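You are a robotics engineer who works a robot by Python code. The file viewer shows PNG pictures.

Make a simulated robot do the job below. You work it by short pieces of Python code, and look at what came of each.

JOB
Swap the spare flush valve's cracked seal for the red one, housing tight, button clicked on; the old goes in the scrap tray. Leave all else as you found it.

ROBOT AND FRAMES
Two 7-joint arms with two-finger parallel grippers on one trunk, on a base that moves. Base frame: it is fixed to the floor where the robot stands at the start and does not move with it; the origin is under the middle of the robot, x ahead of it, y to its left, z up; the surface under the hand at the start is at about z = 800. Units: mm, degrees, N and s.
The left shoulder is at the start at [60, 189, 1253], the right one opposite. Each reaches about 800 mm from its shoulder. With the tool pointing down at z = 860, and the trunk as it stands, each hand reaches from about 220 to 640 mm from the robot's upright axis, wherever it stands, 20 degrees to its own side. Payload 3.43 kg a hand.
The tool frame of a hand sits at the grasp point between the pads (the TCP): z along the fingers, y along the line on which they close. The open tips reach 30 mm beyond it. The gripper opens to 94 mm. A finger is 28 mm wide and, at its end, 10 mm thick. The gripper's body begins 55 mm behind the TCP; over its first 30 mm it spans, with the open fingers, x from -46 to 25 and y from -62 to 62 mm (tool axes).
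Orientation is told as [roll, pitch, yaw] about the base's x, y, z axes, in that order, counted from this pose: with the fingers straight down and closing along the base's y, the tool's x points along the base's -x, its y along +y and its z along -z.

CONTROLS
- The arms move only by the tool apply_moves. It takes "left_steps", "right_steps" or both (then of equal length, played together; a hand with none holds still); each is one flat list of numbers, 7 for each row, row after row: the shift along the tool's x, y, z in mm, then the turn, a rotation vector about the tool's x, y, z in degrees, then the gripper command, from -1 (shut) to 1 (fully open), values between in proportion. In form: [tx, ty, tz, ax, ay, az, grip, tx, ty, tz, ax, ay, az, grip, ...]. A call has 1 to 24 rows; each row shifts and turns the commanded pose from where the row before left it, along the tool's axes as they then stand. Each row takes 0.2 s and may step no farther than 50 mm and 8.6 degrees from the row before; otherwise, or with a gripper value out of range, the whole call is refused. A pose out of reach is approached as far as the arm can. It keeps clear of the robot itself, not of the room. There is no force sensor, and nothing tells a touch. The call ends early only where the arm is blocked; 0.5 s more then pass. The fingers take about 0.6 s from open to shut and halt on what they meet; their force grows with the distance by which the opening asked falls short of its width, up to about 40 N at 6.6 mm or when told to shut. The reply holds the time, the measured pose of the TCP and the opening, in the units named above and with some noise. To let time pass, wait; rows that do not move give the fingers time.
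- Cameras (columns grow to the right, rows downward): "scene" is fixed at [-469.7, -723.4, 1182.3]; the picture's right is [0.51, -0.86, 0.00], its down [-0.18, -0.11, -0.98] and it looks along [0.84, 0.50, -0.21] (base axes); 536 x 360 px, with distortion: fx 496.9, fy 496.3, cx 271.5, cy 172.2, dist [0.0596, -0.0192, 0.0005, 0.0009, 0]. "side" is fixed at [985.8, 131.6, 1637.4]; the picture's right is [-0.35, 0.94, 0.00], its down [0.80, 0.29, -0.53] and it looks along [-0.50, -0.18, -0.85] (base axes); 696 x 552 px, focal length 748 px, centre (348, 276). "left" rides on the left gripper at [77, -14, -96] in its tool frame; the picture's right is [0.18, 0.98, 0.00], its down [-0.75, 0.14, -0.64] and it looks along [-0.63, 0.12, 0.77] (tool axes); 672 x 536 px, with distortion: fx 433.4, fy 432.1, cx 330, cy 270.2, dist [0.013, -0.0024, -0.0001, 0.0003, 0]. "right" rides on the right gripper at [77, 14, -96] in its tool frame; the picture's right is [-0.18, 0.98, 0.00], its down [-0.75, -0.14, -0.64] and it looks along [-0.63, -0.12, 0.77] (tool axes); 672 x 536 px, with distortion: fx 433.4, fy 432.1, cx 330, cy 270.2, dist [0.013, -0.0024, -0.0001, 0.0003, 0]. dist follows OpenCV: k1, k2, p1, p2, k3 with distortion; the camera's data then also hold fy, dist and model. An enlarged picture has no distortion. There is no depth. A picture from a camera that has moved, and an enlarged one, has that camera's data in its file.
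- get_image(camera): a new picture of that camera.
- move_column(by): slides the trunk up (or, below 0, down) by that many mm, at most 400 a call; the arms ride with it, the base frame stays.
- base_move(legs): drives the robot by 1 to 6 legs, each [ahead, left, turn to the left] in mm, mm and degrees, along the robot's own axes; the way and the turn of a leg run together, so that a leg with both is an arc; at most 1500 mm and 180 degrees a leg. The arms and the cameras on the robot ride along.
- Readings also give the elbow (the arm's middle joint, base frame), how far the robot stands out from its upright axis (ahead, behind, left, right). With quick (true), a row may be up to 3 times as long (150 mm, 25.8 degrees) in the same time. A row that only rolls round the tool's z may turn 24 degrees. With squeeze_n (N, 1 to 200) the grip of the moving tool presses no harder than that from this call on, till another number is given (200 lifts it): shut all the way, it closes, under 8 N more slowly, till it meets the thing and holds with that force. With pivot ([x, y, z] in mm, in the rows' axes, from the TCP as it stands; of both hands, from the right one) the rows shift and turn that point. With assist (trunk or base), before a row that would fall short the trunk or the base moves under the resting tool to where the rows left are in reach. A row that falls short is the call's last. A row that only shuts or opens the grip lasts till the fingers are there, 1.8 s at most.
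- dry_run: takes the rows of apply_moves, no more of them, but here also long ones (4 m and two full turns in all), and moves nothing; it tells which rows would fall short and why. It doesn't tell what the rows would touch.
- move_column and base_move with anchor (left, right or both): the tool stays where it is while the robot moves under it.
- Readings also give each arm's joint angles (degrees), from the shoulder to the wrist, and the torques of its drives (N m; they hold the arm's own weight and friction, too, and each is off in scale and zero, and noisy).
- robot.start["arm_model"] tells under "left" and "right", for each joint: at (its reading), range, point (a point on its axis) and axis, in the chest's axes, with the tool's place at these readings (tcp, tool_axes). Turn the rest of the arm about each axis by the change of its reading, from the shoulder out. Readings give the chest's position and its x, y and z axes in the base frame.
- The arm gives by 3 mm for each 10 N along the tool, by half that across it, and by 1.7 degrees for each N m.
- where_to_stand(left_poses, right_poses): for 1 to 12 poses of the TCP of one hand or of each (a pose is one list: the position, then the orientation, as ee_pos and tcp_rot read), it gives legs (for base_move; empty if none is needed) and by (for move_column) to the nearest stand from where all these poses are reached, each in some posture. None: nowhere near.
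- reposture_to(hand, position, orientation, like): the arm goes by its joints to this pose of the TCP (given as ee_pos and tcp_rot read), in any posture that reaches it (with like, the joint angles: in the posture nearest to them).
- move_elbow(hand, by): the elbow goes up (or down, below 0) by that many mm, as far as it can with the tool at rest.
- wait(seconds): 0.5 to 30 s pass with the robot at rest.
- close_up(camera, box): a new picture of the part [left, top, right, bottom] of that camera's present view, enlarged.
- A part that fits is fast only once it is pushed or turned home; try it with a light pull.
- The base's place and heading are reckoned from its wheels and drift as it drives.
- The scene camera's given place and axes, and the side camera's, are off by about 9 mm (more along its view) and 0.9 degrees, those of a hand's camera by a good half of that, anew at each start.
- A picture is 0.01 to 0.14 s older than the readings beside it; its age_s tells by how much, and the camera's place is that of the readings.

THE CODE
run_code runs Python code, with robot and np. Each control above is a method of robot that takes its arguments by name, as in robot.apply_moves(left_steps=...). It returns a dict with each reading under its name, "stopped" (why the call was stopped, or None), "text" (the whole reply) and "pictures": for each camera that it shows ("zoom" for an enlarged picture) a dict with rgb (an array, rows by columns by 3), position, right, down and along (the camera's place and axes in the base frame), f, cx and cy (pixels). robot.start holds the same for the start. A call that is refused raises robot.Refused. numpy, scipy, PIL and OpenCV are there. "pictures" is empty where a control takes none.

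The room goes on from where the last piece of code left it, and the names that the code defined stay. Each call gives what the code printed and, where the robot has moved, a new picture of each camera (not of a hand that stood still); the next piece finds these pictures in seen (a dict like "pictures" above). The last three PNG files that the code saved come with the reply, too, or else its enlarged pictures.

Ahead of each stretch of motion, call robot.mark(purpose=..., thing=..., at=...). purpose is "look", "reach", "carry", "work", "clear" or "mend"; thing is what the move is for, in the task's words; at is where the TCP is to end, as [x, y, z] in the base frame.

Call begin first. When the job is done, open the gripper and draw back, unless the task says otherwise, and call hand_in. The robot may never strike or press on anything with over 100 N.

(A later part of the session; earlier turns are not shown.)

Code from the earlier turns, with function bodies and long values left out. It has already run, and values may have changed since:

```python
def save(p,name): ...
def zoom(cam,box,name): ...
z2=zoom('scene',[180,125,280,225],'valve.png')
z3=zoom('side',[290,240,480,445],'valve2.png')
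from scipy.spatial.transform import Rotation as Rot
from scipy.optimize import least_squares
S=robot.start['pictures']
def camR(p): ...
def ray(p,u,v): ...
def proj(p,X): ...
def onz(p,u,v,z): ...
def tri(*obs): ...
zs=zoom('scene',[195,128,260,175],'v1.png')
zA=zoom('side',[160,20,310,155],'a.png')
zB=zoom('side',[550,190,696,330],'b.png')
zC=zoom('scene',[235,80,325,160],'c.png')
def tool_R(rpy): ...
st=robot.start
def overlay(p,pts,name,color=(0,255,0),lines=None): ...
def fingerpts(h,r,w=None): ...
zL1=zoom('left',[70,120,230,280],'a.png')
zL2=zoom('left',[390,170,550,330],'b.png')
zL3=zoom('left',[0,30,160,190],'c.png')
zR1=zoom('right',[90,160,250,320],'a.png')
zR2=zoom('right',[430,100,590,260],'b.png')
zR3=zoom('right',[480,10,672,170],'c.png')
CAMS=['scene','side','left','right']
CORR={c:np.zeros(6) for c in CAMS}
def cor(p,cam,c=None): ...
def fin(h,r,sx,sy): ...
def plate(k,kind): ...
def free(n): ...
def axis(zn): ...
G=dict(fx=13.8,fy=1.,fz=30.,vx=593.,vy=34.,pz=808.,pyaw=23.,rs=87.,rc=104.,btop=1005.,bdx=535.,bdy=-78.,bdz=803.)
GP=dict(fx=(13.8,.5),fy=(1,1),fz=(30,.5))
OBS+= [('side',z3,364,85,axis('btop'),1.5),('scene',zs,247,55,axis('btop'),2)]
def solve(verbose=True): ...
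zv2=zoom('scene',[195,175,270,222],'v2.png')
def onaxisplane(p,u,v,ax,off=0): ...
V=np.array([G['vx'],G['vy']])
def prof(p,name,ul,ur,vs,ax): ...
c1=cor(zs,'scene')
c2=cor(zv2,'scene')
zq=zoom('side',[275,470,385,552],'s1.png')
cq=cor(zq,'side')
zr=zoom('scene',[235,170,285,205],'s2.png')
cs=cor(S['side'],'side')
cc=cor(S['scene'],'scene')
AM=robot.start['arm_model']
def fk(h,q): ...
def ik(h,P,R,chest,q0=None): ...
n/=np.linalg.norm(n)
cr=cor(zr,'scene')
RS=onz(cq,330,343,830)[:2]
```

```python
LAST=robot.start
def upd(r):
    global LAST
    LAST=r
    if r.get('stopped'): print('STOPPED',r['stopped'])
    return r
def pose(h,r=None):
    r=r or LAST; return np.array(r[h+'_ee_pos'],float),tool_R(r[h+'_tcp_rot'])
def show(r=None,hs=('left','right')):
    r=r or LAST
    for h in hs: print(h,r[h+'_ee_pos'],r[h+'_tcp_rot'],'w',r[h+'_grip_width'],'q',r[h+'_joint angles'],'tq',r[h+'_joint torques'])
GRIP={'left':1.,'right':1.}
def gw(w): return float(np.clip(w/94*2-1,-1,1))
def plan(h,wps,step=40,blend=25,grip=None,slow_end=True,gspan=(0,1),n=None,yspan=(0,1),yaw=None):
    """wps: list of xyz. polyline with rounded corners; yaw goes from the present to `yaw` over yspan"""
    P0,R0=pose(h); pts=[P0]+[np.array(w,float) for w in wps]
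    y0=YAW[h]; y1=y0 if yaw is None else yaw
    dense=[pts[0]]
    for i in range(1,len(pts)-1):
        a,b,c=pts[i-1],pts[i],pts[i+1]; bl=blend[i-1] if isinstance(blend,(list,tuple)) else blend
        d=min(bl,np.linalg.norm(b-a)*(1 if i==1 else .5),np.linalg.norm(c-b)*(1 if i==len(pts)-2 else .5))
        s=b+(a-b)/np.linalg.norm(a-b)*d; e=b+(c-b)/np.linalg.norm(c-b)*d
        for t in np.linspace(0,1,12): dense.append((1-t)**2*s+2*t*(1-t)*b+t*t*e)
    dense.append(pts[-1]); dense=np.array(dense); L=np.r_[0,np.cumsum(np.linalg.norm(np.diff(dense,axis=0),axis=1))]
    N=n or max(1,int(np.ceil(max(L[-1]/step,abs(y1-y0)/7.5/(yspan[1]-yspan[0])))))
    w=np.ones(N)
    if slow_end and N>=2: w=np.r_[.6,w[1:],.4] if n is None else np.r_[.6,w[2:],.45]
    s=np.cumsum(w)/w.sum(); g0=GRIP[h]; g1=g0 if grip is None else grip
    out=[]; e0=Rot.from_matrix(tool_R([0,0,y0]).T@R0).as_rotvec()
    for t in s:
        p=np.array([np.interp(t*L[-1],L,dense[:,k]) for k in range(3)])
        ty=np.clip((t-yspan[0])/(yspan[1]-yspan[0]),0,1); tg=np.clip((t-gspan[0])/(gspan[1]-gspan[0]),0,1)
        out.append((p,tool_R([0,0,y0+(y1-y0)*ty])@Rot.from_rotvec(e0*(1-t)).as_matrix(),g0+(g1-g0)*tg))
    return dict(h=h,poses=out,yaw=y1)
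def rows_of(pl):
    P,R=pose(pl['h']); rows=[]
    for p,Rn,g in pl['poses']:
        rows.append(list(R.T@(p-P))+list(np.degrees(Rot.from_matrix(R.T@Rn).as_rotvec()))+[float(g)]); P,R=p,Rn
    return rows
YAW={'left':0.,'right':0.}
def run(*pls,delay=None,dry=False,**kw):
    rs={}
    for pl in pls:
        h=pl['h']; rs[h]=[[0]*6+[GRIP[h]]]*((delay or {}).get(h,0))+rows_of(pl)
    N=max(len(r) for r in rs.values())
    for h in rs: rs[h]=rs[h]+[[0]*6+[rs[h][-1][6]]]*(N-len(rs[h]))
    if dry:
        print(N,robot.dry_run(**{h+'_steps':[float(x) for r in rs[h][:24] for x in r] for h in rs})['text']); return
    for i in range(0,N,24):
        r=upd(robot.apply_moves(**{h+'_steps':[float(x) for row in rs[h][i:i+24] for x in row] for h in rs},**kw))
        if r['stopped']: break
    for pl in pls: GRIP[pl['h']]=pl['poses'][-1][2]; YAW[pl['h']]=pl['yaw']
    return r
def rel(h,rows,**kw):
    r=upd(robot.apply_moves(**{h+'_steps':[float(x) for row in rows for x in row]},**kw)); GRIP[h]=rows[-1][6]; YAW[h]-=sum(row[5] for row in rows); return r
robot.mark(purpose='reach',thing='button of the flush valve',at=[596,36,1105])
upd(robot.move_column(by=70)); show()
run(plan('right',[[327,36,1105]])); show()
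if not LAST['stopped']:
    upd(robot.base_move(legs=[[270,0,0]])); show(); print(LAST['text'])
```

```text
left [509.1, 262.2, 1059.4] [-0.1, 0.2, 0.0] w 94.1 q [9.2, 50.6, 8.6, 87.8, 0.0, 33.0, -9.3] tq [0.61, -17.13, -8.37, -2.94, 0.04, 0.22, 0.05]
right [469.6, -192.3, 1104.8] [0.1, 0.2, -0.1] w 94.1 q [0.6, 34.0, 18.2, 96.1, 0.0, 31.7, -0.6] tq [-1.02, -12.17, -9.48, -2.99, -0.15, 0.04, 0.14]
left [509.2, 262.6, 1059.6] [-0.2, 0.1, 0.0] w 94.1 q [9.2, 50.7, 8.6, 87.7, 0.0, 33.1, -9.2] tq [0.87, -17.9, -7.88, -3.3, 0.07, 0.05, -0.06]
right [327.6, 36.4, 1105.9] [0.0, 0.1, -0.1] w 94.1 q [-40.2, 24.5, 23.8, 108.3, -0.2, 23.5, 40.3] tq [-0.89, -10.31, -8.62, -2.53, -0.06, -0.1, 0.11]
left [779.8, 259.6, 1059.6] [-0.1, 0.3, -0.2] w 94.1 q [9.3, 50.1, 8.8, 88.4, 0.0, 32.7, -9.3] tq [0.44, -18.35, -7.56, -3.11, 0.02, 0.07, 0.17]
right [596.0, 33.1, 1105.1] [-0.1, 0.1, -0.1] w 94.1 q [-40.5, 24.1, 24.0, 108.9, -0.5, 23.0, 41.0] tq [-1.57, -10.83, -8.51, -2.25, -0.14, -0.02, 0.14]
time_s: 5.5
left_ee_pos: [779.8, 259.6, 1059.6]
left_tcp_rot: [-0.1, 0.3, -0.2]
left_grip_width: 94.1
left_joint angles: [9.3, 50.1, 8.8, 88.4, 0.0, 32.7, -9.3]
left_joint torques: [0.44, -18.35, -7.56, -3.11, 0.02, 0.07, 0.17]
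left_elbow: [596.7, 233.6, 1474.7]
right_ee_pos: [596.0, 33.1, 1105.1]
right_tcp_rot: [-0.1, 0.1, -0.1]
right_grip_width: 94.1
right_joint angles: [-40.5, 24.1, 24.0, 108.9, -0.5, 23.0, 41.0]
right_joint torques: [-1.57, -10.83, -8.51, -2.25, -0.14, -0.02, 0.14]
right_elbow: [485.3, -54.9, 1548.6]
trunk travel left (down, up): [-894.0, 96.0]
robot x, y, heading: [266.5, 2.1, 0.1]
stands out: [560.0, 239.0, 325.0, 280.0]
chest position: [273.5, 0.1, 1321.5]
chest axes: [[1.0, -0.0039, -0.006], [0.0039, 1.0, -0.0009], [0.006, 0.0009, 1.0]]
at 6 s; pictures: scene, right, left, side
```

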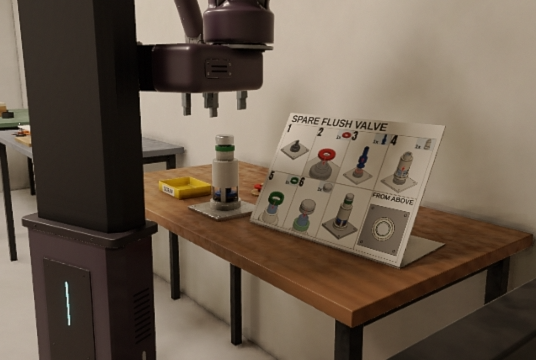

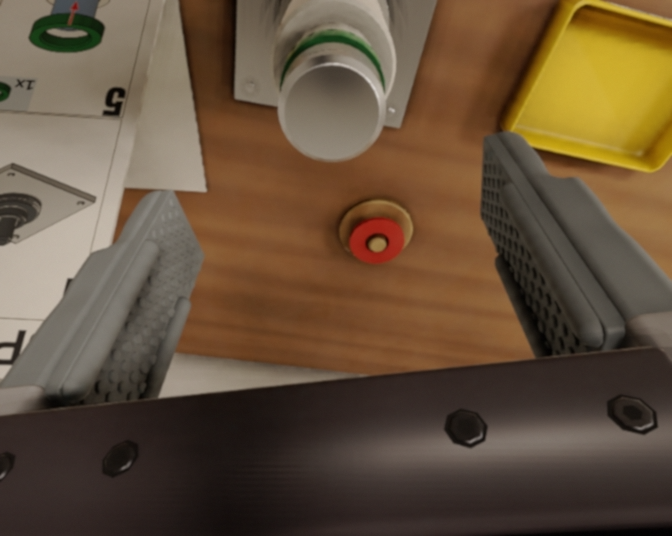

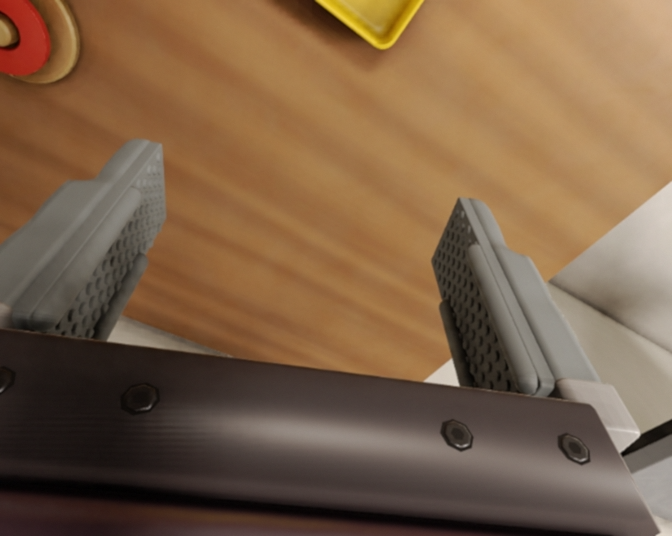

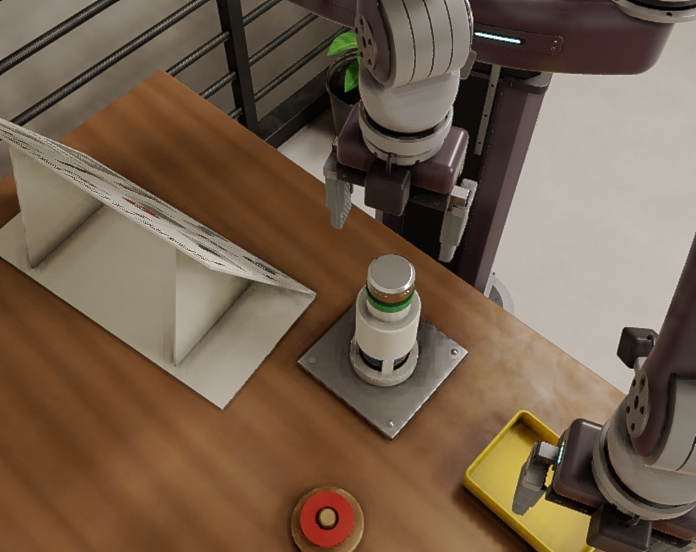

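```python
st1=LAST
zR4=zoom('right',[220,0,450,185],'a.png')
zD=zoom('side',[315,150,485,285],'b.png')
zE=zoom('scene',[170,80,260,140],'c.png')
print('right pred',proj(cor(zR4,'right'),[axis('btop')(G),plate(3,'s')(G),plate(0,'s')(G),plate(3,'c')(G),plate(0,'c')(G)]))
print(proj(cor(zD,'side'),[fin('right',st1,a,b)(G) for b in(-1,1) for a in(-1,1)]))
print(proj(cor(zE,'scene'),[fin(h,st1,a,b)(G) for h in('right','left') for b in(-1,1) for a in(-1,1)]))
```

```text
right pred [[348.5 348.7]
 [100.6 259.5]
 [506.5 331.5]
 [ 59.2 291. ]
 [533.  373.6]]
[[ 99.  315.3]
 [141.1 225.8]
 [502.  440.3]
 [537.5 346.1]]
[[437.2 172.7]
 [401.6 177.1]
 [257.8 163.7]
 [220.3 167.7]
 [269.4 216.6]
 [237.7 220.7]
 [126.1 207.8]
 [ 93.2 211.6]]
at 6 s; pictures: a.png, b.png, c.png
```

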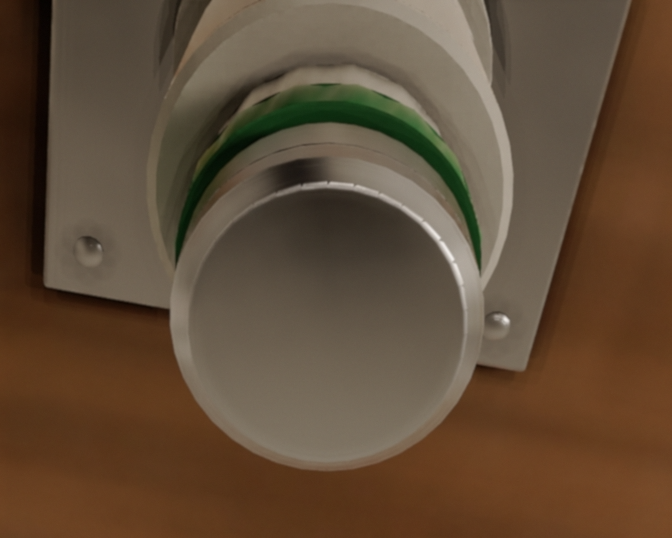

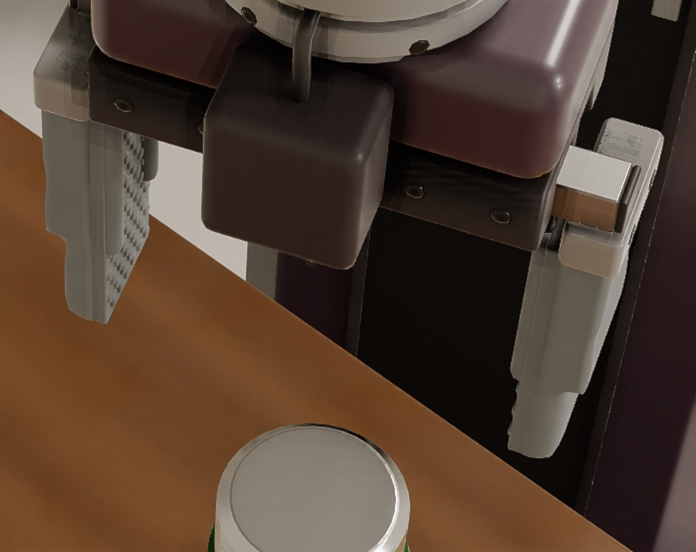

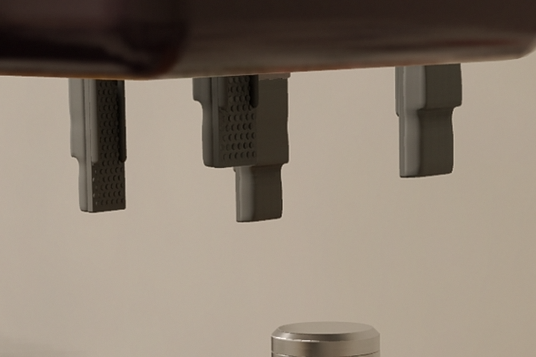

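```python
zR5=zoom('right',[320,185,435,277],'a.png')
zL5=zoom('left',[0,0,130,104],'b.png')
zF=zoom('side',[495,425,625,530],'c.png')
print(proj(cor(zF,'side'),[fin('left',st1,a,b)(G) for b in(-1,1) for a in(-1,1)]))
```

```text
[[137.9 466.7]
 [180.1 301.2]
 [767.9 700. ]
 [797.3 524.4]]
at 6 s; pictures: a.png, b.png, c.png
```

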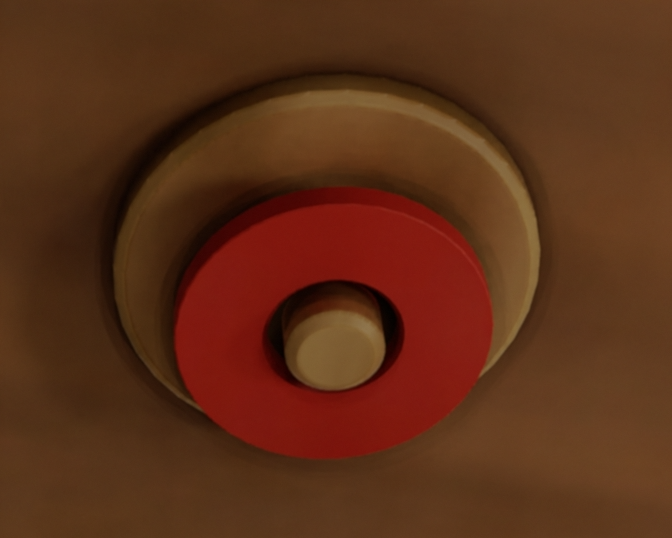

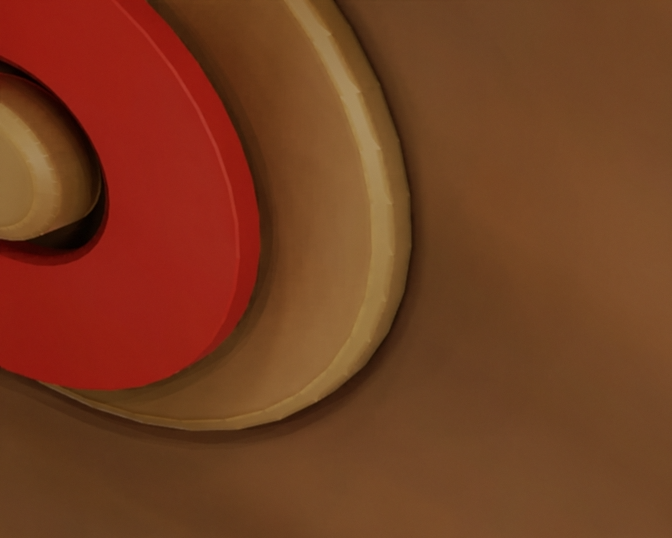

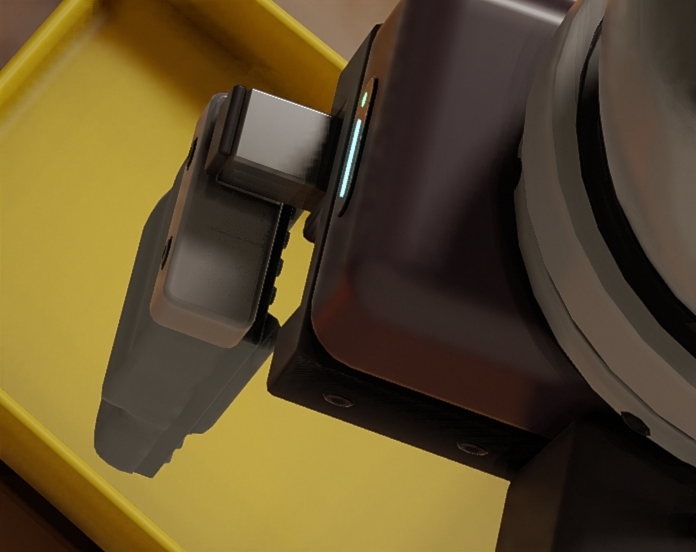

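```python
def T01(g,X): # old reading frame -> new reading frame
    a=np.radians(g['oth']); c,s=np.cos(a),np.sin(a); x,y=X[0]-270,X[1]
    return np.array([270+c*x-s*y+g['ox'],s*x+c*y+g['oy'],X[2]])
def T10(g,X):
    a=-np.radians(g['oth']); c,s=np.cos(a),np.sin(a); x,y=X[0]-270-g['ox'],X[1]-g['oy']
    return np.array([270+c*x-s*y,s*x+c*y,X[2]])
OLD=list(OBS); OBS=[]
for i,(cam,p,u,v,f,s) in enumerate(OLD):
    if i<8: OBS.append((cam,p,u,v,f,s))
    elif i<16: OBS.append((cam,p,u,v,(lambda f:lambda g:T01(g,f(g)))(f),s))
    elif cam in('left','right'): OBS.append((cam,p,u,v,(lambda f:lambda g:T10(g,f(g)))(f),s))
    else: OBS.append((cam,p,u,v,f,s))
for k in('bdx','bdy','bdz'): G.pop(k)
G.update(ox=0.,oy=0.,oth=0.,pegx=805.,pegy=43.,pegz=831.,redx=805.,redy=43.,redz=823.,redr=28.5,holer=13.,btr=21.)
GP.update(ox=(0,6),oy=(0,6),oth=(0,.6))
for cam,p,u,v,h,sx,sy in [('side',zD,105,323,'right',-1,-1),('side',zD,149,233,'right',1,-1),('side',zD,508,448,'right',-1,1),('side',zF,152,477,'left',-1,-1),
   ('scene',zE,400,177,'right',1,-1),('scene',zE,255,164,'right',-1,1),('scene',zE,220,167,'right',1,1),('scene',zE,236,221,'left',1,-1),('scene',zE,126,208,'left',-1,1),('scene',zE,92,212,'left',1,1)]:
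    OBS.append((cam,p,u,v,fin(h,st1,sx,sy),2.5))
for u,v,k,kind in((89,251,3,'s'),(496,325,0,'s'),(46,286,3,'c'),(526,370,0,'c')): OBS.append(('right',zR4,u,v,plate(k,kind),2.))
CIRC=[] # (cam,pic,[(u,v)..],func(g)->(cx,cy,z,r),sigma mm)
CIRC.append(('right',zR4,[(190,318),(328,189),(463,322),(328,463),(230,225),(424,226)],lambda g:(g['vx'],g['vy'],g['btop'],g['btr']),.3))
red=lambda g:(g['redx'],g['redy'],g['redz'],g['redr']); hole=lambda g:(g['redx'],g['redy'],g['redz'],g['holer'])
CIRC+=[('right',zR5,[(175,335),(493,328),(333,459),(333,203)],red,.3),('right',zR5,[(263,336),(404,333),(334,280),(334,391)],hole,.3),
       ('side',zq,[(160,340),(501,340),(330,168)],red,.3),('side',zq,[(254,340),(406,338),(330,261),(330,417)],hole,.3),
       ('left',zL5,[(238,240),(100,390),(175,70),(200,356)],red,.4),('left',zL5,[(108,195),(50,265),(60,90)],hole,.4)]
OBS+=[('right',zR5,335,352,free('peg'),3),('side',zq,330,328,free('peg'),3)]
def solve(verbose=True):
    keys=list(G); x0=np.r_[np.concatenate([CORR[c] for c in CAMS]),[G[k] for k in keys]]
    def res(x,full=False):
        cs={c:x[6*i:6*i+6] for i,c in enumerate(CAMS)}; g=dict(zip(keys,x[24:])); r=[]; rc=[]
        for cam,p,u,v,f,s in OBS: r+=list((proj(cor(p,cam,cs[cam]),f(g))[0]-(u,v))/s)
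        for cam,p,uv,f,s in CIRC:
            q=cor(p,cam,cs[cam]); cx,cy,z,rr=f(g)
            rc.append([(np.hypot(*(onz(q,u,v,z)[:2]-(cx,cy)))-rr)/s for u,v in uv])
        if full: return np.array(r).reshape(-1,2),rc
        r+=[a for b in rc for a in b]
        for c in CAMS:
            k=1.2 if c in('scene','side') else .6
            r+=list(cs[c]/(k*np.array([5,5,8,.55,.55,.55])))
        for k in keys:
            m,s=GP.get(k,(G[k],100)); r.append((g[k]-m)/s)
        return np.array(r)
    o=least_squares(res,x0,loss='soft_l1',f_scale=2,max_nfev=30)
    for i,c in enumerate(CAMS): CORR[c]=o.x[6*i:6*i+6]
    sd=np.sqrt(np.diag(np.linalg.inv(o.jac.T@o.jac)))
    G.update(zip(keys,map(float,o.x[24:])))
    if verbose:
        for c in CAMS: print(c,np.round(CORR[c],2).tolist())
        print(', '.join('%s %.1f(%.1f)'%(k,G[k],s) for k,s in zip(keys,sd[24:])))
        a,b=res(o.x,True); print(np.round(np.linalg.norm(a,axis=1),1)); print([np.round(x,1).tolist() for x in b])
solve()
```

```text
scene [2.95, 2.61, 5.09, -0.07, -0.5, 0.09]
side [2.68, 0.51, -6.51, -0.12, 0.25, 0.28]
left [8.73, 3.82, 1.25, -1.01, 0.47, 0.54]
right [0.59, -0.46, 7.98, 0.7, 0.27, 0.24]
fx 13.5(0.1), fy 0.7(0.2), fz 30.0(0.5), vx 593.5(0.3), vy 33.1(0.2), pz 809.4(0.9), pyaw 24.3(0.1), rs 87.3(0.3), rc 104.4(0.3), btop 1005.0(0.8), ox -1.4(0.3), oy -1.8(0.8), oth -0.1(0.1), pegx 803.1(0.6), pegy 41.1(0.5), pegz 830.0(1.4), redx 803.6(0.4), redy 41.2(0.4), redz 824.7(1.1), redr 29.0(0.1), holer 12.9(0.1), btr 20.8(0.2)
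[0.6 0.1 0.3 0.4 1.  0.7 0.3 0.2 1.6 1.2 0.2 0.4 0.3 0.2 0.7 0.3 0.5 0.7 0.4 1.5 1.2 1.3 0.7 0.9 0.8 0.6 0.4 1.5 0.8 2.9 1.1 0.9 0.5 0.5 0.7 0.9 0.4 0.6 0.3
 0.2 0.3 0.3 1.2 0.8 0.4 1.6 0.1 0.1]
[[-0.2, -0.4, -1.2, 0.3, 1.0, 0.4], [-0.2, -0.8, 0.5, 0.3], [0.1, -0.6, -1.1, -0.4], [-0.6, -0.0, -0.1], [0.0, 0.0, 0.7, 0.0], [-0.0, 0.3, 0.1, 0.7], [-0.3, 0.4, 1.9]]
at 6 s; pictures: none, as the robot has not moved
```

```python
VX,VY=593.5,33.1
robot.mark(purpose='reach',thing='button',at=[VX,VY,1016])
run(plan('right',[[VX,VY,1016]],step=30,grip=gw(66))); show(hs=['right'])
st2=LAST
zR6=zoom('right',[200,90,470,306],'a.png')
zG=zoom('scene',[195,115,260,165],'b.png')
zH=zoom('side',[335,215,450,325],'c.png')
```

```text
right [590.9, 33.0, 1017.5] [-0.1, -0.2, -0.2] w 65.8 q [-40.4, 36.8, 29.5, 102.1, -1.2, 11.5, 41.6] tq [-0.95, -11.26, -8.21, -1.8, -0.11, -0.06, 0.07]
at 7 s; pictures: scene, right, side, a.png, b.png, c.png
```

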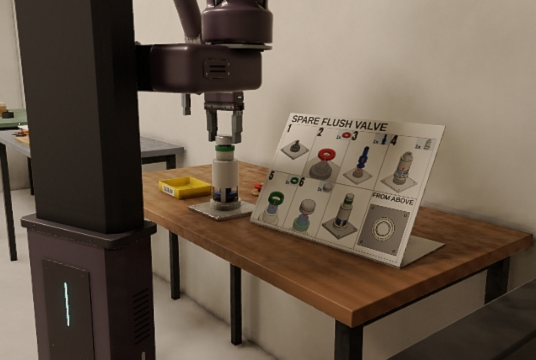

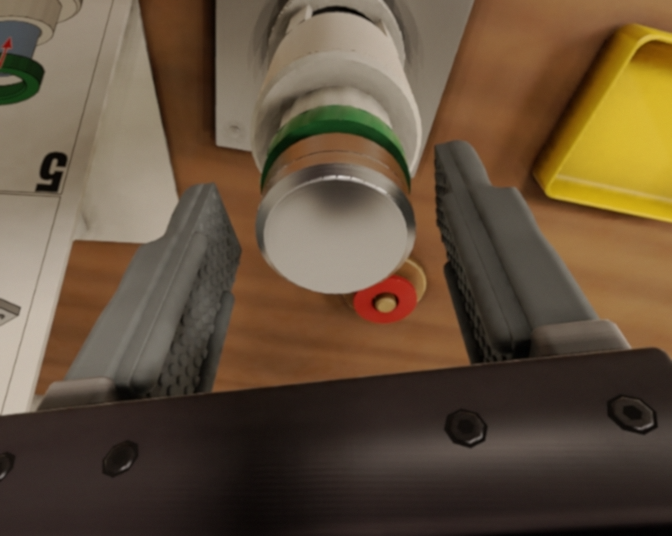

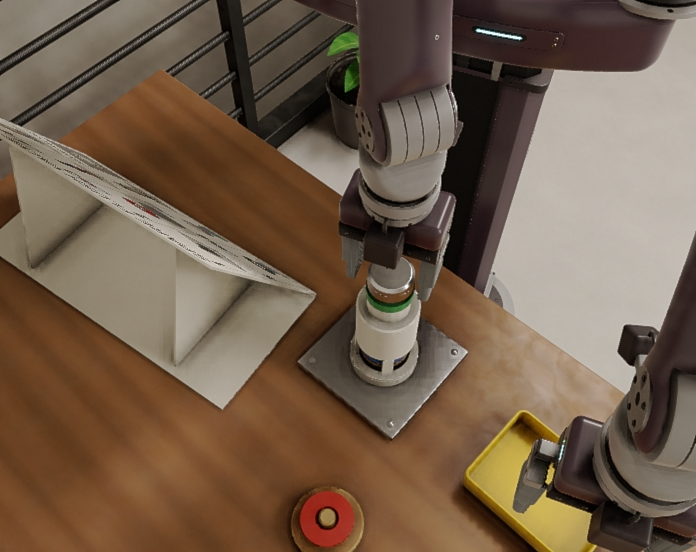

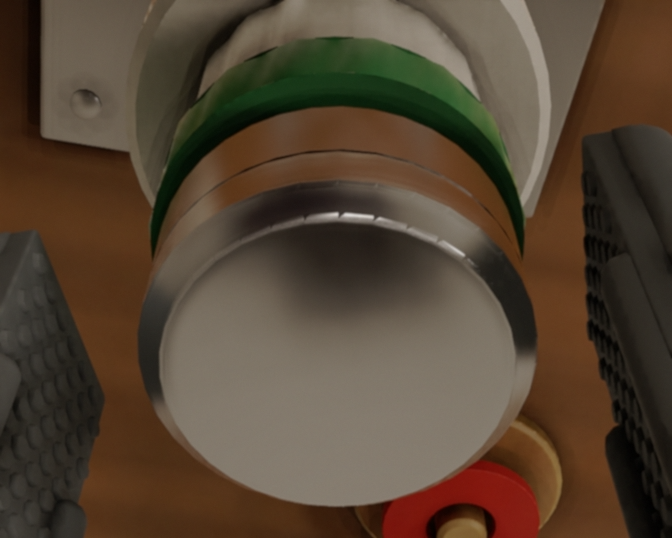

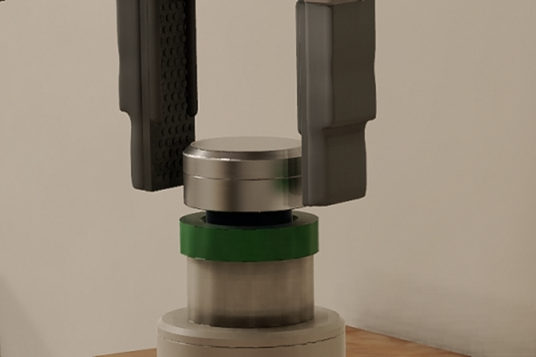

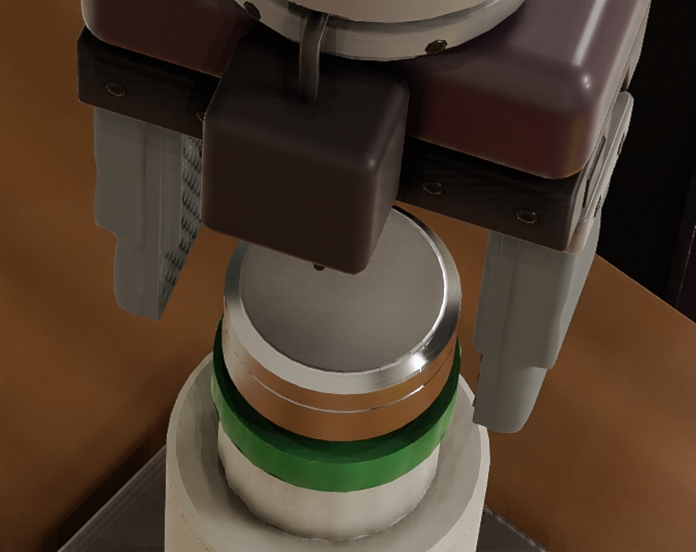

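```python
CIRC.append(('right',zR6,[(162,372),(515,362),(340,223),(340,506),(215,266),(465,264)],lambda g:(g['vx'],g['vy'],g['btop'],g['btr']),.2))
CIRC.append(('side',zH,[(240,285),(446,288),(342,372)],lambda g:(g['vx'],g['vy'],g['btop'],g['btr']),.3))
OBS+=[('right',zR6,86,103,plate(3,'s'),2),('right',zR6,42,136,plate(3,'c'),2),
      ('right',zR6,37,231,fin('right',st2,1,-1),3),('right',zR6,104,400,fin('right',st2,-1,-1),3),('right',zR6,583,137,fin('right',st2,1,1),3),
      ('scene',zG,152,191,fin('right',st2,1,1),2.5),('scene',zG,302,206,fin('right',st2,1,-1),2.5),('side',zH,159,320,fin('right',st2,-1,-1),2.5),('side',zH,473,425,fin('right',st2,-1,1),3)]
solve()
print(LAST['text'])
r=robot.get_image(camera='right'); print(r['text'])
```

```text
scene [2.63, 1.7, 13.79, -0.07, -0.45, 0.01]
side [1.48, -0.84, -6.25, -0.02, 0.11, 0.23]
left [9.33, 2.9, 1.45, -0.65, 0.69, 0.62]
right [-0.39, -1.7, 8.13, 1.05, 0.03, -0.09]
fx 13.5(0.1), fy 0.6(0.2), fz 29.9(0.5), vx 594.5(0.2), vy 34.4(0.2), pz 811.2(0.8), pyaw 24.4(0.1), rs 87.0(0.3), rc 104.1(0.3), btop 1006.0(0.6), ox -1.3(0.3), oy -0.6(0.7), oth -0.2(0.1), pegx 803.7(0.5), pegy 41.9(0.5), pegz 832.5(1.3), redx 804.2(0.3), redy 42.0(0.3), redz 827.3(1.0), redr 28.9(0.1), holer 12.8(0.1), btr 20.6(0.1)
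[0.6 0.3 0.2 0.4 1.6 2.1 1.3 1.  1.3 0.9 0.6 0.6 0.7 0.4 1.  0.6 0.9 1.1 0.7 0.8 0.6 1.7 0.9 0.7 0.7 0.8 0.2 1.9 0.8 2.7 1.3 0.5 0.3 1.3 1.4 0.8 0.4 0.9 0.1
 0.1 0.3 0.3 1.5 0.5 0.2 1.7 0.2 0.2 3.9 3.5 3.4 2.9 3.8 1.3 0.9 1.4 1.9]
[[4.4, 3.2, -4.8, -2.7, 6.4, 0.4], [-0.2, -0.9, 0.8, 0.6], [0.2, -0.7, -0.9, -0.4], [-0.8, -0.0, -0.2], [-0.1, 0.1, 0.6, -0.0], [-0.2, 0.4, -0.0, 0.6], [-0.3, 0.6, 1.7], [-1.2, 0.1, -0.6, 0.7, -1.9, 0.2], [0.9, -0.3, 0.1]]
time_s: 7.2
left_ee_pos: [777.1, 260.1, 1059.5]
left_tcp_rot: [-0.1, 0.1, -0.3]
left_grip_width: 94.1
left_joint angles: [9.2, 50.6, 8.6, 87.7, 0.0, 33.1, -9.2]
left_joint torques: [0.51, -17.15, -8.28, -2.84, 0.05, 0.13, 0.07]
left_elbow: [602.9, 227.2, 1474.4]
right_ee_pos: [590.9, 33.0, 1017.5]
right_tcp_rot: [-0.1, -0.2, -0.2]
right_grip_width: 65.8
right_joint angles: [-40.4, 36.8, 29.5, 102.1, -1.2, 11.5, 41.6]
right_joint torques: [-0.95, -11.26, -8.21, -1.8, -0.11, -0.06, 0.07]
right_elbow: [519.8, -24.3, 1480.6]
right joints allow a turn about the tool's z of: [130.0, -210.0]
trunk travel left (down, up): [-894.0, 96.0]
robot x, y, heading: [266.5, 2.1, 0.1]
stands out: [558.0, 239.0, 325.0, 280.0]
chest position: [269.0, 0.6, 1321.2]
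chest axes: [[1.0, -0.0039, -0.002], [0.0039, 1.0, -0.0011], [0.002, 0.001, 1.0]]
taken
at 7 s; pictures: none, as the robot has not moved
```

```python
MNT={}
for h in('left','right'):
    P,R=pose(h,robot.start); p=S[h]; MNT[h]=(R.T@(p['position']-P), camR(p)@R)
    print(h,MNT[h][0])
def hand_from_pic(h,p):
    R=MNT[h][1].T@camR(p); R=R.T; return np.array(p['position'])-R@MNT[h][0], R
def fake(h,p,w):
    P,R=hand_from_pic(h,p); return {h+'_ee_pos':P,h+'_tcp_rot':Rot.from_matrix(R@np.diag([-1.,1,-1])).as_euler('xyz',degrees=True),h+'_grip_width':w}
st1b={**fake('right',zR4,94.1),**fake('left',zL5,94.1)}; print(st1b); print(fake('right',zR5,94.1),fake('right',zR6,65.8))
for j,(cam,p,u,v,h,sx,sy) in enumerate([('side',zD,105,323,'right',-1,-1),('side',zD,149,233,'right',1,-1),('side',zD,508,448,'right',-1,1),('side',zF,152,477,'left',-1,-1),
   ('scene',zE,400,177,'right',1,-1),('scene',zE,255,164,'right',-1,1),('scene',zE,220,167,'right',1,1),('scene',zE,236,221,'left',1,-1),('scene',zE,126,208,'left',-1,1),('scene',zE,92,212,'left',1,1)]):
    OBS[32+j]=(cam,p,u,v,fin(h,st1b,sx,sy),2.5)
solve()
```

```text
left [ 78.1 -15.4 -95.4]
right [ 77.3  15.1 -96.2]
{'right_ee_pos': array([ 595. ,   32.3, 1104.2]), 'right_tcp_rot': array([-0.1,  0.1, -0.3]), 'right_grip_width': 94.1, 'left_ee_pos': array([ 780. ,  261.2, 1059.8]), 'left_tcp_rot': array([-0.2,  0.3, -0.2]), 'left_grip_width': 94.1}
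{'right_ee_pos': array([ 595. ,   32.3, 1104.2]), 'right_tcp_rot': array([-0.1,  0.1, -0.3]), 'right_grip_width': 94.1} {'right_ee_pos': array([ 592.6,   33.1, 1017.3]), 'right_tcp_rot': array([-0. , -0.3, -0.3]), 'right_grip_width': 65.8}
scene [6.35, 3.12, 16.54, -0.13, -0.28, 0.02]
side [2.7, -0.95, -7.87, -0.01, 0.21, 0.32]
left [8.99, 2.76, 1.08, -0.57, 0.56, 0.61]
right [-0.5, -1.69, 7.85, 1.07, -0.02, -0.05]
fx 13.5(0.1), fy 0.7(0.2), fz 29.9(0.5), vx 594.5(0.2), vy 34.4(0.2), pz 811.2(0.8), pyaw 24.5(0.1), rs 87.1(0.3), rc 104.3(0.3), btop 1006.1(0.6), ox -1.3(0.3), oy -1.4(0.8), oth -0.0(0.1), pegx 804.0(0.5), pegy 42.2(0.5), pegz 832.3(1.3), redx 804.5(0.4), redy 42.3(0.4), redz 827.1(1.0), redr 29.0(0.1), holer 12.9(0.1), btr 20.6(0.1)
[0.7 0.3 0.2 0.5 1.5 1.9 1.5 1.  1.8 1.4 0.3 1.  1.2 0.9 0.8 0.5 0.9 1.2 0.5 1.2 0.5 1.7 0.8 0.7 0.9 0.8 0.3 1.8 0.7 2.7 1.3 0.8 1.3 1.7 2.7 2.9 0.3 1.  0.6
 0.4 0.4 0.2 1.7 0.4 0.4 1.7 0.3 0.3 4.1 3.7 3.5 3.  3.8 1.1 0.6 1.4 1.6]
[[4.4, 3.3, -4.8, -2.8, 6.4, 0.5], [-0.1, -1.0, 0.8, 0.6], [0.3, -0.9, -1.0, -0.4], [-0.8, 0.2, -0.2], [-0.2, 0.2, 0.5, 0.1], [-0.2, 0.3, -0.0, 0.6], [-0.2, 0.6, 1.7], [-1.1, 0.1, -0.6, 0.7, -1.9, 0.2], [1.0, -0.4, -0.2]]
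at 7 s; pictures: none, as the robot has not moved
```

```python
np.set_printoptions(precision=2,suppress=True,linewidth=160)
def fkw(h,r):
    p,R,_=fk(h,r[h+'_joint angles']); A=np.array(r['chest axes']).T
    return np.array(r['chest position'])+A@p, A@R
for h,sy in(('left',-14),('right',14)):
    for nm,r,p in(('st0',robot.start,S[h]),('st1',st1,zR4 if h=='right' else zL5),('st2',st2,robot.get_image(camera=h)['pictures'][h])):
        P,R=pose(h,r); Rc=(MNT[h][1].T@camR(p)).T
        print(h,nm,'ee',P,'cam-derived',np.array(p['position'])-Rc@[77,sy,-96],'fk',fkw(h,r)[0],'mount',R.T@(p['position']-P),'drot',np.degrees(Rot.from_matrix(R.T@Rc).as_rotvec()))
print(st2['pictures'].keys(), st2['pictures']['right']['position'], zR6['position'], seen['right']['position'])
print(st1['pictures']['right']['position'] if st1['pictures'] else None, zR4['position'])
print(MNT['right'][1],MNT['left'][1])
```

```text
left st0 ee [510.2 261.4 990.4] cam-derived [509.13 260.05 989.83] fk [506.07 261.5  992.28] mount [ 78.07 -15.37 -95.44] drot [-0. -0. -0.]
left st1 ee [ 779.8  259.6 1059.6] cam-derived [ 778.94  259.84 1059.25] fk [ 775.69  259.38 1060.1 ] mount [ 77.86 -13.64 -95.67] drot [0.07 0.   0.01]
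left st2 ee [ 777.1  260.1 1059.5] cam-derived [ 777.73  259.32 1059.86] fk [ 774.93  259.48 1061.11] mount [ 76.19 -14.47 -96.54] drot [0.15 0.11 0.04]
right st0 ee [ 469.6 -192.7 1035.3] cam-derived [ 469.31 -191.58 1035.54] fk [ 465.98 -192.87 1037.62] mount [ 77.29  15.13 -96.24] drot [-0. -0.  0.]
right st1 ee [ 596.    33.1 1105.1] cam-derived [ 594.68   33.45 1104.4 ] fk [ 591.83   32.27 1105.31] mount [ 78.29  14.6  -95.29] drot [-0.03 -0.01  0.21]
right st2 ee [ 590.9   33.  1017.5] cam-derived [ 592.28   34.22 1017.56] fk [ 588.2    31.69 1017.8 ] mount [ 75.82  15.27 -95.89] drot [-0.07 -0.13  0.12]
Traceback (most recent call last):
  File "code19", line 10, in <module>
    print(st2['pictures'].keys(), st2['pictures']['right']['position'], zR6['position'], seen['right']['position'])
                                  ~~~~~~~~~~~~~~~^^^^^^^^^
KeyError: 'right'
at 7 s; pictures: none, as the robot has not moved
```

```python
MP={'left':np.array([77.,-14,-96]),'right':np.array([77.,14,-96])}
HS={}  # (state,h) -> (P,R,w)
def addstate(name,h,r,p):
    P,R=pose(h,r); Rc=(MNT[h][1].T@camR(p)).T; Pc=np.array(p['position'])-Rc@MP[h]
    Rm=R@Rot.from_rotvec(Rot.from_matrix(R.T@Rc).as_rotvec()/2).as_matrix()
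    HS[name,h]=((P+Pc)/2,Rm,r[h+'_grip_width'])
    for k in 'xyzabc': G[f'{name}{h[0]}_{k}']=0.; GP[f'{name}{h[0]}_{k}']=(0,.4 if k in 'xyz' else .08)
    return HS[name,h][0]
def hpose(name,h,g):
    P,R,w=HS[name,h]; d=np.array([g[f'{name}{h[0]}_{k}'] for k in 'xyzabc'])
    P=P+d[:3]; R=Rot.from_rotvec(np.radians(d[3:])).as_matrix()@R
    if name=='s0':
        P=T01(g,P); R=Rot.from_euler('z',g['oth'],degrees=True).as_matrix()@R
    return P,R,w
def hcam(h,p,P,R,c=None):
    q=dict(p); q['position']=P+R@MP[h]; q['right'],q['down'],q['along']=MNT[h][1]@R.T
    return cor(q,h,c)
def toolcam(h,p): return hcam(h,p,np.zeros(3),np.eye(3))
def camof(cam,state,p,g,c=None):
    if cam in('scene','side'): return cor(p,cam,c)
    P,R,_=hpose(state,cam,g); return hcam(cam,p,P,R,c)
def fin2(state,h,sx,sy):
    def f(g):
        P,R,w=hpose(state,h,g); return P+R@np.array([sx*g['fx'],sy*(w/2+g['fy']),g['fz']])
    return f
addstate('s0','left',robot.start,S['left']); addstate('s0','right',robot.start,S['right'])
addstate('s1','left',st1,zL5); addstate('s1','right',st1,zR4); addstate('s2','right',st2,zR6)
O2=[]
for cam,s_,p,u,v,h,sx,sy in [('left','s0',zL1,375,80,'left',1,-1),('left','s0',zL1,390,330,'left',-1,-1),('left','s0',zL2,300,92,'left',1,1),('left','s0',zL2,207,305,'left',-1,1),
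  ('right','s0',zR1,343,99,'right',1,-1),('right','s0',zR1,449,318,'right',-1,-1),('right','s0',zR2,249,123,'right',1,1),('right','s0',zR2,237,385,'right',-1,1),
  ('side','s0',zA,190,418,'right',-1,-1),('side','s0',zA,232,354,'right',1,-1),('side','s0',zA,501,513,'right',-1,1),
  ('side','s0',zB,199,396,'left',-1,-1),('side','s0',zB,558,506,'left',-1,1),('side','s0',zB,572,424,'left',1,1),
  ('scene','s0',zC,153,303,'right',1,1),('scene','s0',zC,183,296,'right',-1,1),
  ('side','s1',zD,105,323,'right',-1,-1),('side','s1',zD,149,233,'right',1,-1),('side','s1',zD,508,448,'right',-1,1),('side','s1',zF,152,477,'left',-1,-1),
  ('scene','s1',zE,400,177,'right',1,-1),('scene','s1',zE,255,164,'right',-1,1),('scene','s1',zE,220,167,'right',1,1),('scene','s1',zE,236,221,'left',1,-1),('scene','s1',zE,126,208,'left',-1,1),('scene','s1',zE,92,212,'left',1,1),
  ('right','s2',zR6,37,231,'right',1,-1),('right','s2',zR6,104,400,'right',-1,-1),('right','s2',zR6,583,137,'right',1,1),
  ('scene','s2',zG,152,191,'right',1,1),('scene','s2',zG,302,206,'right',1,-1),('side','s2',zH,159,320,'right',-1,-1),('side','s2',zH,473,425,'right',-1,1)]:
    O2.append((cam,s_,p,u,v,fin2(s_,h,sx,sy),2.))
for cam,s_,p,u,v,k,kind in [('side',0,z3,153,323,3,'s'),('side',0,z3,362,494,0,'s'),('side',0,z3,535,301,1,'s'),('side',0,z3,116,329,3,'c'),('side',0,z3,368,532,0,'c'),('side',0,z3,571,302,1,'c'),
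  ('left','s0',zL3,310,279,1,'s'),('left','s0',zL3,394,257,1,'c'),('right','s0',zR3,518,172,2,'s'),('right','s0',zR3,496,94,2,'c'),
  ('scene',0,z2,140,288,1,'s'),('scene',0,z2,227,325,2,'s'),('scene',0,z2,117,290,1,'c'),('scene',0,z2,228,337,2,'c'),
  ('right','s1',zR4,89,251,3,'s'),('right','s1',zR4,496,325,0,'s'),('right','s1',zR4,46,286,3,'c'),('right','s1',zR4,526,370,0,'c'),('right','s2',zR6,86,103,3,'s'),('right','s2',zR6,42,136,3,'c')]:
    O2.append((cam,s_,p,u,v,plate(k,kind),2.))
O2+=[('side',0,z3,364,85,axis('btop'),2),('scene',0,zs,247,55,axis('btop'),2),('right','s1',zR5,335,352,free('peg'),3),('side',0,zq,330,328,free('peg'),3)]
C2=[(c[0],s_)+c[1:] for c,s_ in zip(CIRC,['s1','s1','s1',0,0,'s1','s1','s2',0])]
def solve(verbose=True,nfev=8):
    keys=list(G); x0=np.r_[np.concatenate([CORR[c] for c in CAMS]),[G[k] for k in keys]]
    def res(x,full=False):
        cs={c:x[6*i:6*i+6] for i,c in enumerate(CAMS)}; g=dict(zip(keys,x[24:])); r=[]; rc=[]; cache={}
        def cm(cam,s_,p):
            if id(p) not in cache: cache[id(p)]=camof(cam,s_,p,g,cs[cam])
            return cache[id(p)]
        for cam,s_,p,u,v,f,s in O2: r+=list((proj(cm(cam,s_,p),f(g))[0]-(u,v))/s)
        for cam,s_,p,uv,f,s in C2:
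            q=cm(cam,s_,p); cx,cy,z,rr=f(g)
            rc.append([(np.hypot(*(onz(q,u,v,z)[:2]-(cx,cy)))-rr)/s for u,v in uv])
        if full: return np.array(r).reshape(-1,2),rc
        r+=[a for b in rc for a in b]
        for c in CAMS:
            k=1.2 if c in('scene','side') else .6
            r+=list(cs[c]/(k*np.array([5,5,8,.55,.55,.55])))
        for k in keys:
            m,s=GP.get(k,(G[k],100)); r.append((g[k]-m)/s)
        return np.array(r)
    o=least_squares(res,x0,loss='soft_l1',f_scale=2,max_nfev=nfev,x_scale='jac')
    for i,c in enumerate(CAMS): CORR[c]=o.x[6*i:6*i+6]
    sd=np.sqrt(np.diag(np.linalg.inv(o.jac.T@o.jac)))
    G.update(zip(keys,map(float,o.x[24:])))
    if verbose:
        for c in CAMS: print(c,np.round(CORR[c],2).tolist())
        print(', '.join('%s %.1f(%.1f)'%(k,G[k],s) for k,s in zip(keys,sd[24:]) if '_' not in k))
        print({k:np.round(hpose(k[0],k[1],G)[0],1).tolist() for k in HS})
        a,b=res(o.x,True); print(np.round(np.linalg.norm(a,axis=1),1)); print([np.round(x,1).tolist() for x in b])
import time; t=time.time(); solve(nfev=12); print(time.time()-t)
```

```text
scene [1.19, 2.18, 7.98, -0.06, -0.53, 0.06]
side [1.7, -1.68, -5.01, 0.06, 0.1, 0.23]
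left [7.04, 1.36, 0.42, -0.55, 0.27, 0.55]
right [1.77, -0.88, 7.0, 0.76, 0.36, 0.13]
fx 13.6(0.1), fy 0.8(0.1), fz 30.0(0.5), vx 594.2(0.3), vy 34.7(0.4), pz 809.8(0.9), pyaw 24.2(0.2), rs 87.3(0.3), rc 104.6(0.3), btop 1005.7(0.6), ox -1.3(0.5), oy 0.1(0.9), oth -0.2(0.1), pegx 803.3(0.6), pegy 42.3(0.6), pegz 831.9(1.3), redx 803.7(0.5), redy 42.3(0.5), redz 826.7(1.0), redr 28.9(0.1), holer 12.8(0.1), btr 20.7(0.1)
{('s0', 'left'): [509.2, 260.2, 990.1], ('s0', 'right'): [467.7, -192.9, 1035.5], ('s1', 'left'): [779.2, 259.7, 1059.5], ('s1', 'right'): [595.8, 33.9, 1104.8], ('s2', 'right'): [591.4, 33.0, 1017.4]}
[0.8 0.3 0.1 0.6 0.5 1.4 0.4 0.6 1.  0.4 0.9 0.7 0.4 0.5 0.5 0.1 0.2 0.9 0.2 0.3 0.3 0.8 0.5 0.3 0.4 0.2 0.8 1.4 0.6 0.7 0.3 0.4 1.7 0.5 0.5 0.3 0.8 1.4 0.8
 0.4 0.7 0.7 0.6 0.2 1.2 0.5 2.2 0.7 0.3 0.6 1.5 0.8 0.7 0.9 0.4 0.1 0. ]
[[0.1, -0.0, -1.1, 0.3, 1.4, 0.7], [-0.2, -0.3, 0.6, 0.7], [-0.1, -0.3, -0.8, -0.6], [-0.4, -0.0, -0.2], [0.1, -0.1, 0.5, 0.2], [-0.5, 0.3, -0.2, 0.4], [-0.5, 0.4, 1.7], [-0.0, -0.0, -0.1, 0.1, -1.2, 0.6], [0.3, -0.9, -0.1]]
5.153661251068115
at 7 s; pictures: none, as the robot has not moved
```

```python
robot.mark(purpose='reach',thing='button',at=[594.2,34.7,1016.4])
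rel('right',[[-2.8,1.7,1.0,0,0,0,gw(58)],[0,0,0,0,0,0,-1]]); show(hs=['right'])
stB=LAST; zB1=zoom('right',[200,90,470,306],'a.png')
robot.mark(purpose='work',thing='button',at=[594.2,34.7,1046])
rel('right',[[0,0,-5,0,0,0,-1]]*6); show(hs=['right'])
z=zoom('scene',[185,110,275,220],'b.png')
zB2=zoom('right',[200,90,470,306],'c.png')
```

```text
right [593.9, 34.7, 1017.8] [-0.3, -0.1, -0.2] w 46.6 q [-40.4, 37.2, 29.1, 101.3, -1.4, 12.4, 41.8] tq [-0.95, -10.99, -8.19, -2.26, -0.23, -0.52, 0.16]
right [592.3, 33.6, 1043.8] [-0.2, -0.3, -0.2] w 46.6 q [-40.4, 32.6, 28.1, 104.1, -1.1, 14.9, 41.5] tq [-1.18, -10.94, -8.35, -2.08, -0.1, -0.07, 0.06]
at 10 s; pictures: scene, right, side, a.png, b.png, c.png
```

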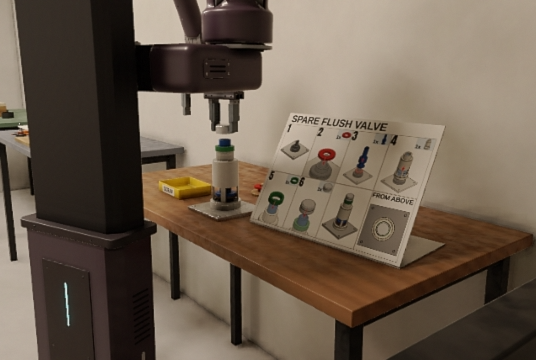

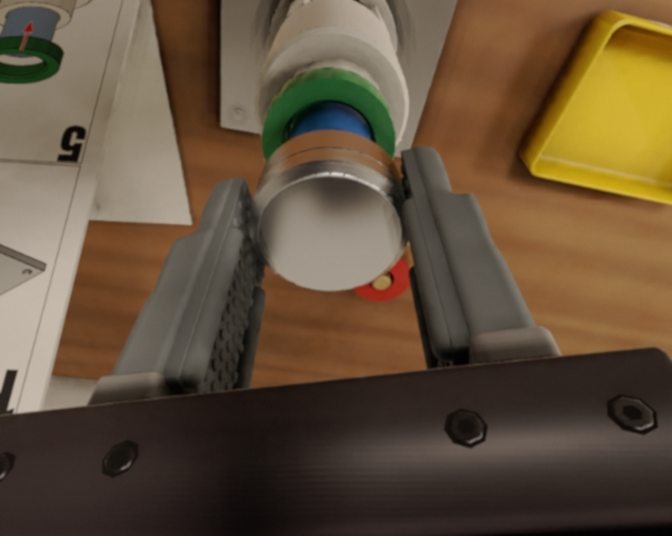

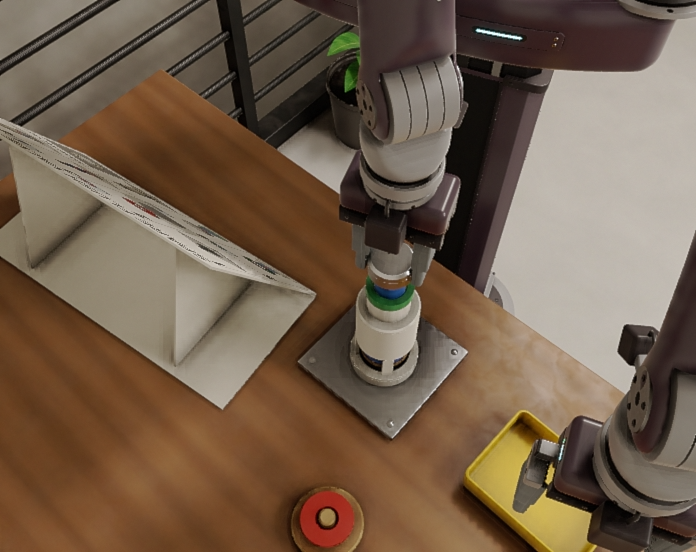

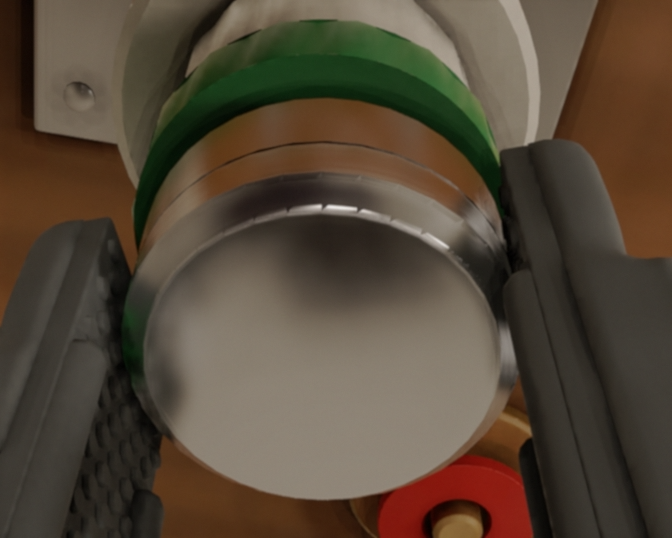

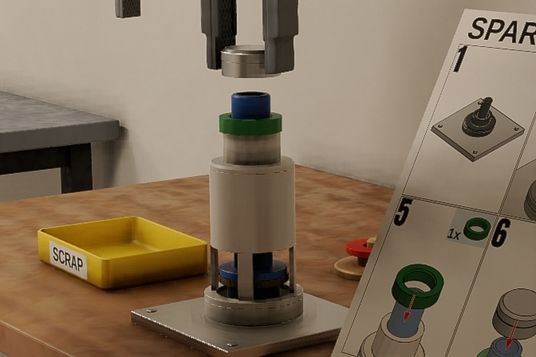

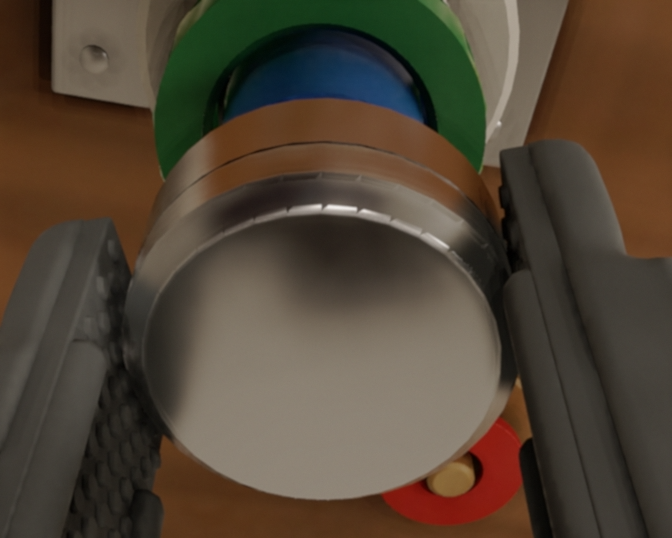

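```python
V=np.array([G['vx'],G['vy']])
zI=zoom('scene',[195,115,260,165],'a.png'); c1=cor(zI,'scene')
c0=cor(zs,'scene'); c2=cor(zv2,'scene')
prof(c0,'button',177,316,[72,92,127],V); prof(c0,'green',174,322,[145,180],V); prof(c0,'neck',181,317,[180,250],V); prof(c0,'body',149,350,[262,270],V)
prof(c2,'body',123,312,[104],V); prof(c2,'flange',143,294,[150,165],V); prof(c2,'oldseal',143,296,[165,181],V); prof(c2,'collar',111,328,[212,226,265],V)
F=plate(2,'c')(G); print('plate corner',[onaxisplane(c2,163,v,F[:2]) for v in(322,345)])
zJ=zoom('scene',[205,200,250,226],'b.png')
zK=zoom('side',[345,240,440,335],'c.png')
```

```text
button D 47.7 off -0.1 z front [np.float64(1002.9), np.float64(996.1), np.float64(984.1)]
green D 51.0 off 0.0 z front [np.float64(978.1), np.float64(966.1)]
neck D 47.0 off 0.2 z front [np.float64(965.8), np.float64(941.5)]
body D 69.8 off -0.1 z front [np.float64(939.5), np.float64(936.7)]
body D 70.4 off -0.2 z front [np.float64(871.6)]
flange D 56.4 off -0.2 z front [np.float64(852.6), np.float64(846.9)]
oldseal D 57.2 off 0.1 z front [np.float64(847.0), np.float64(840.9)]
collar D 81.4 off -0.1 z front [np.float64(832.4), np.float64(827.1), np.float64(812.4)]
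plate corner [(np.float64(0.06254706510214567), np.float64(810.2030593269508)), (np.float64(-0.09810507657107997), np.float64(801.8399709588222))]
at 10 s; pictures: a.png, b.png, c.png
```

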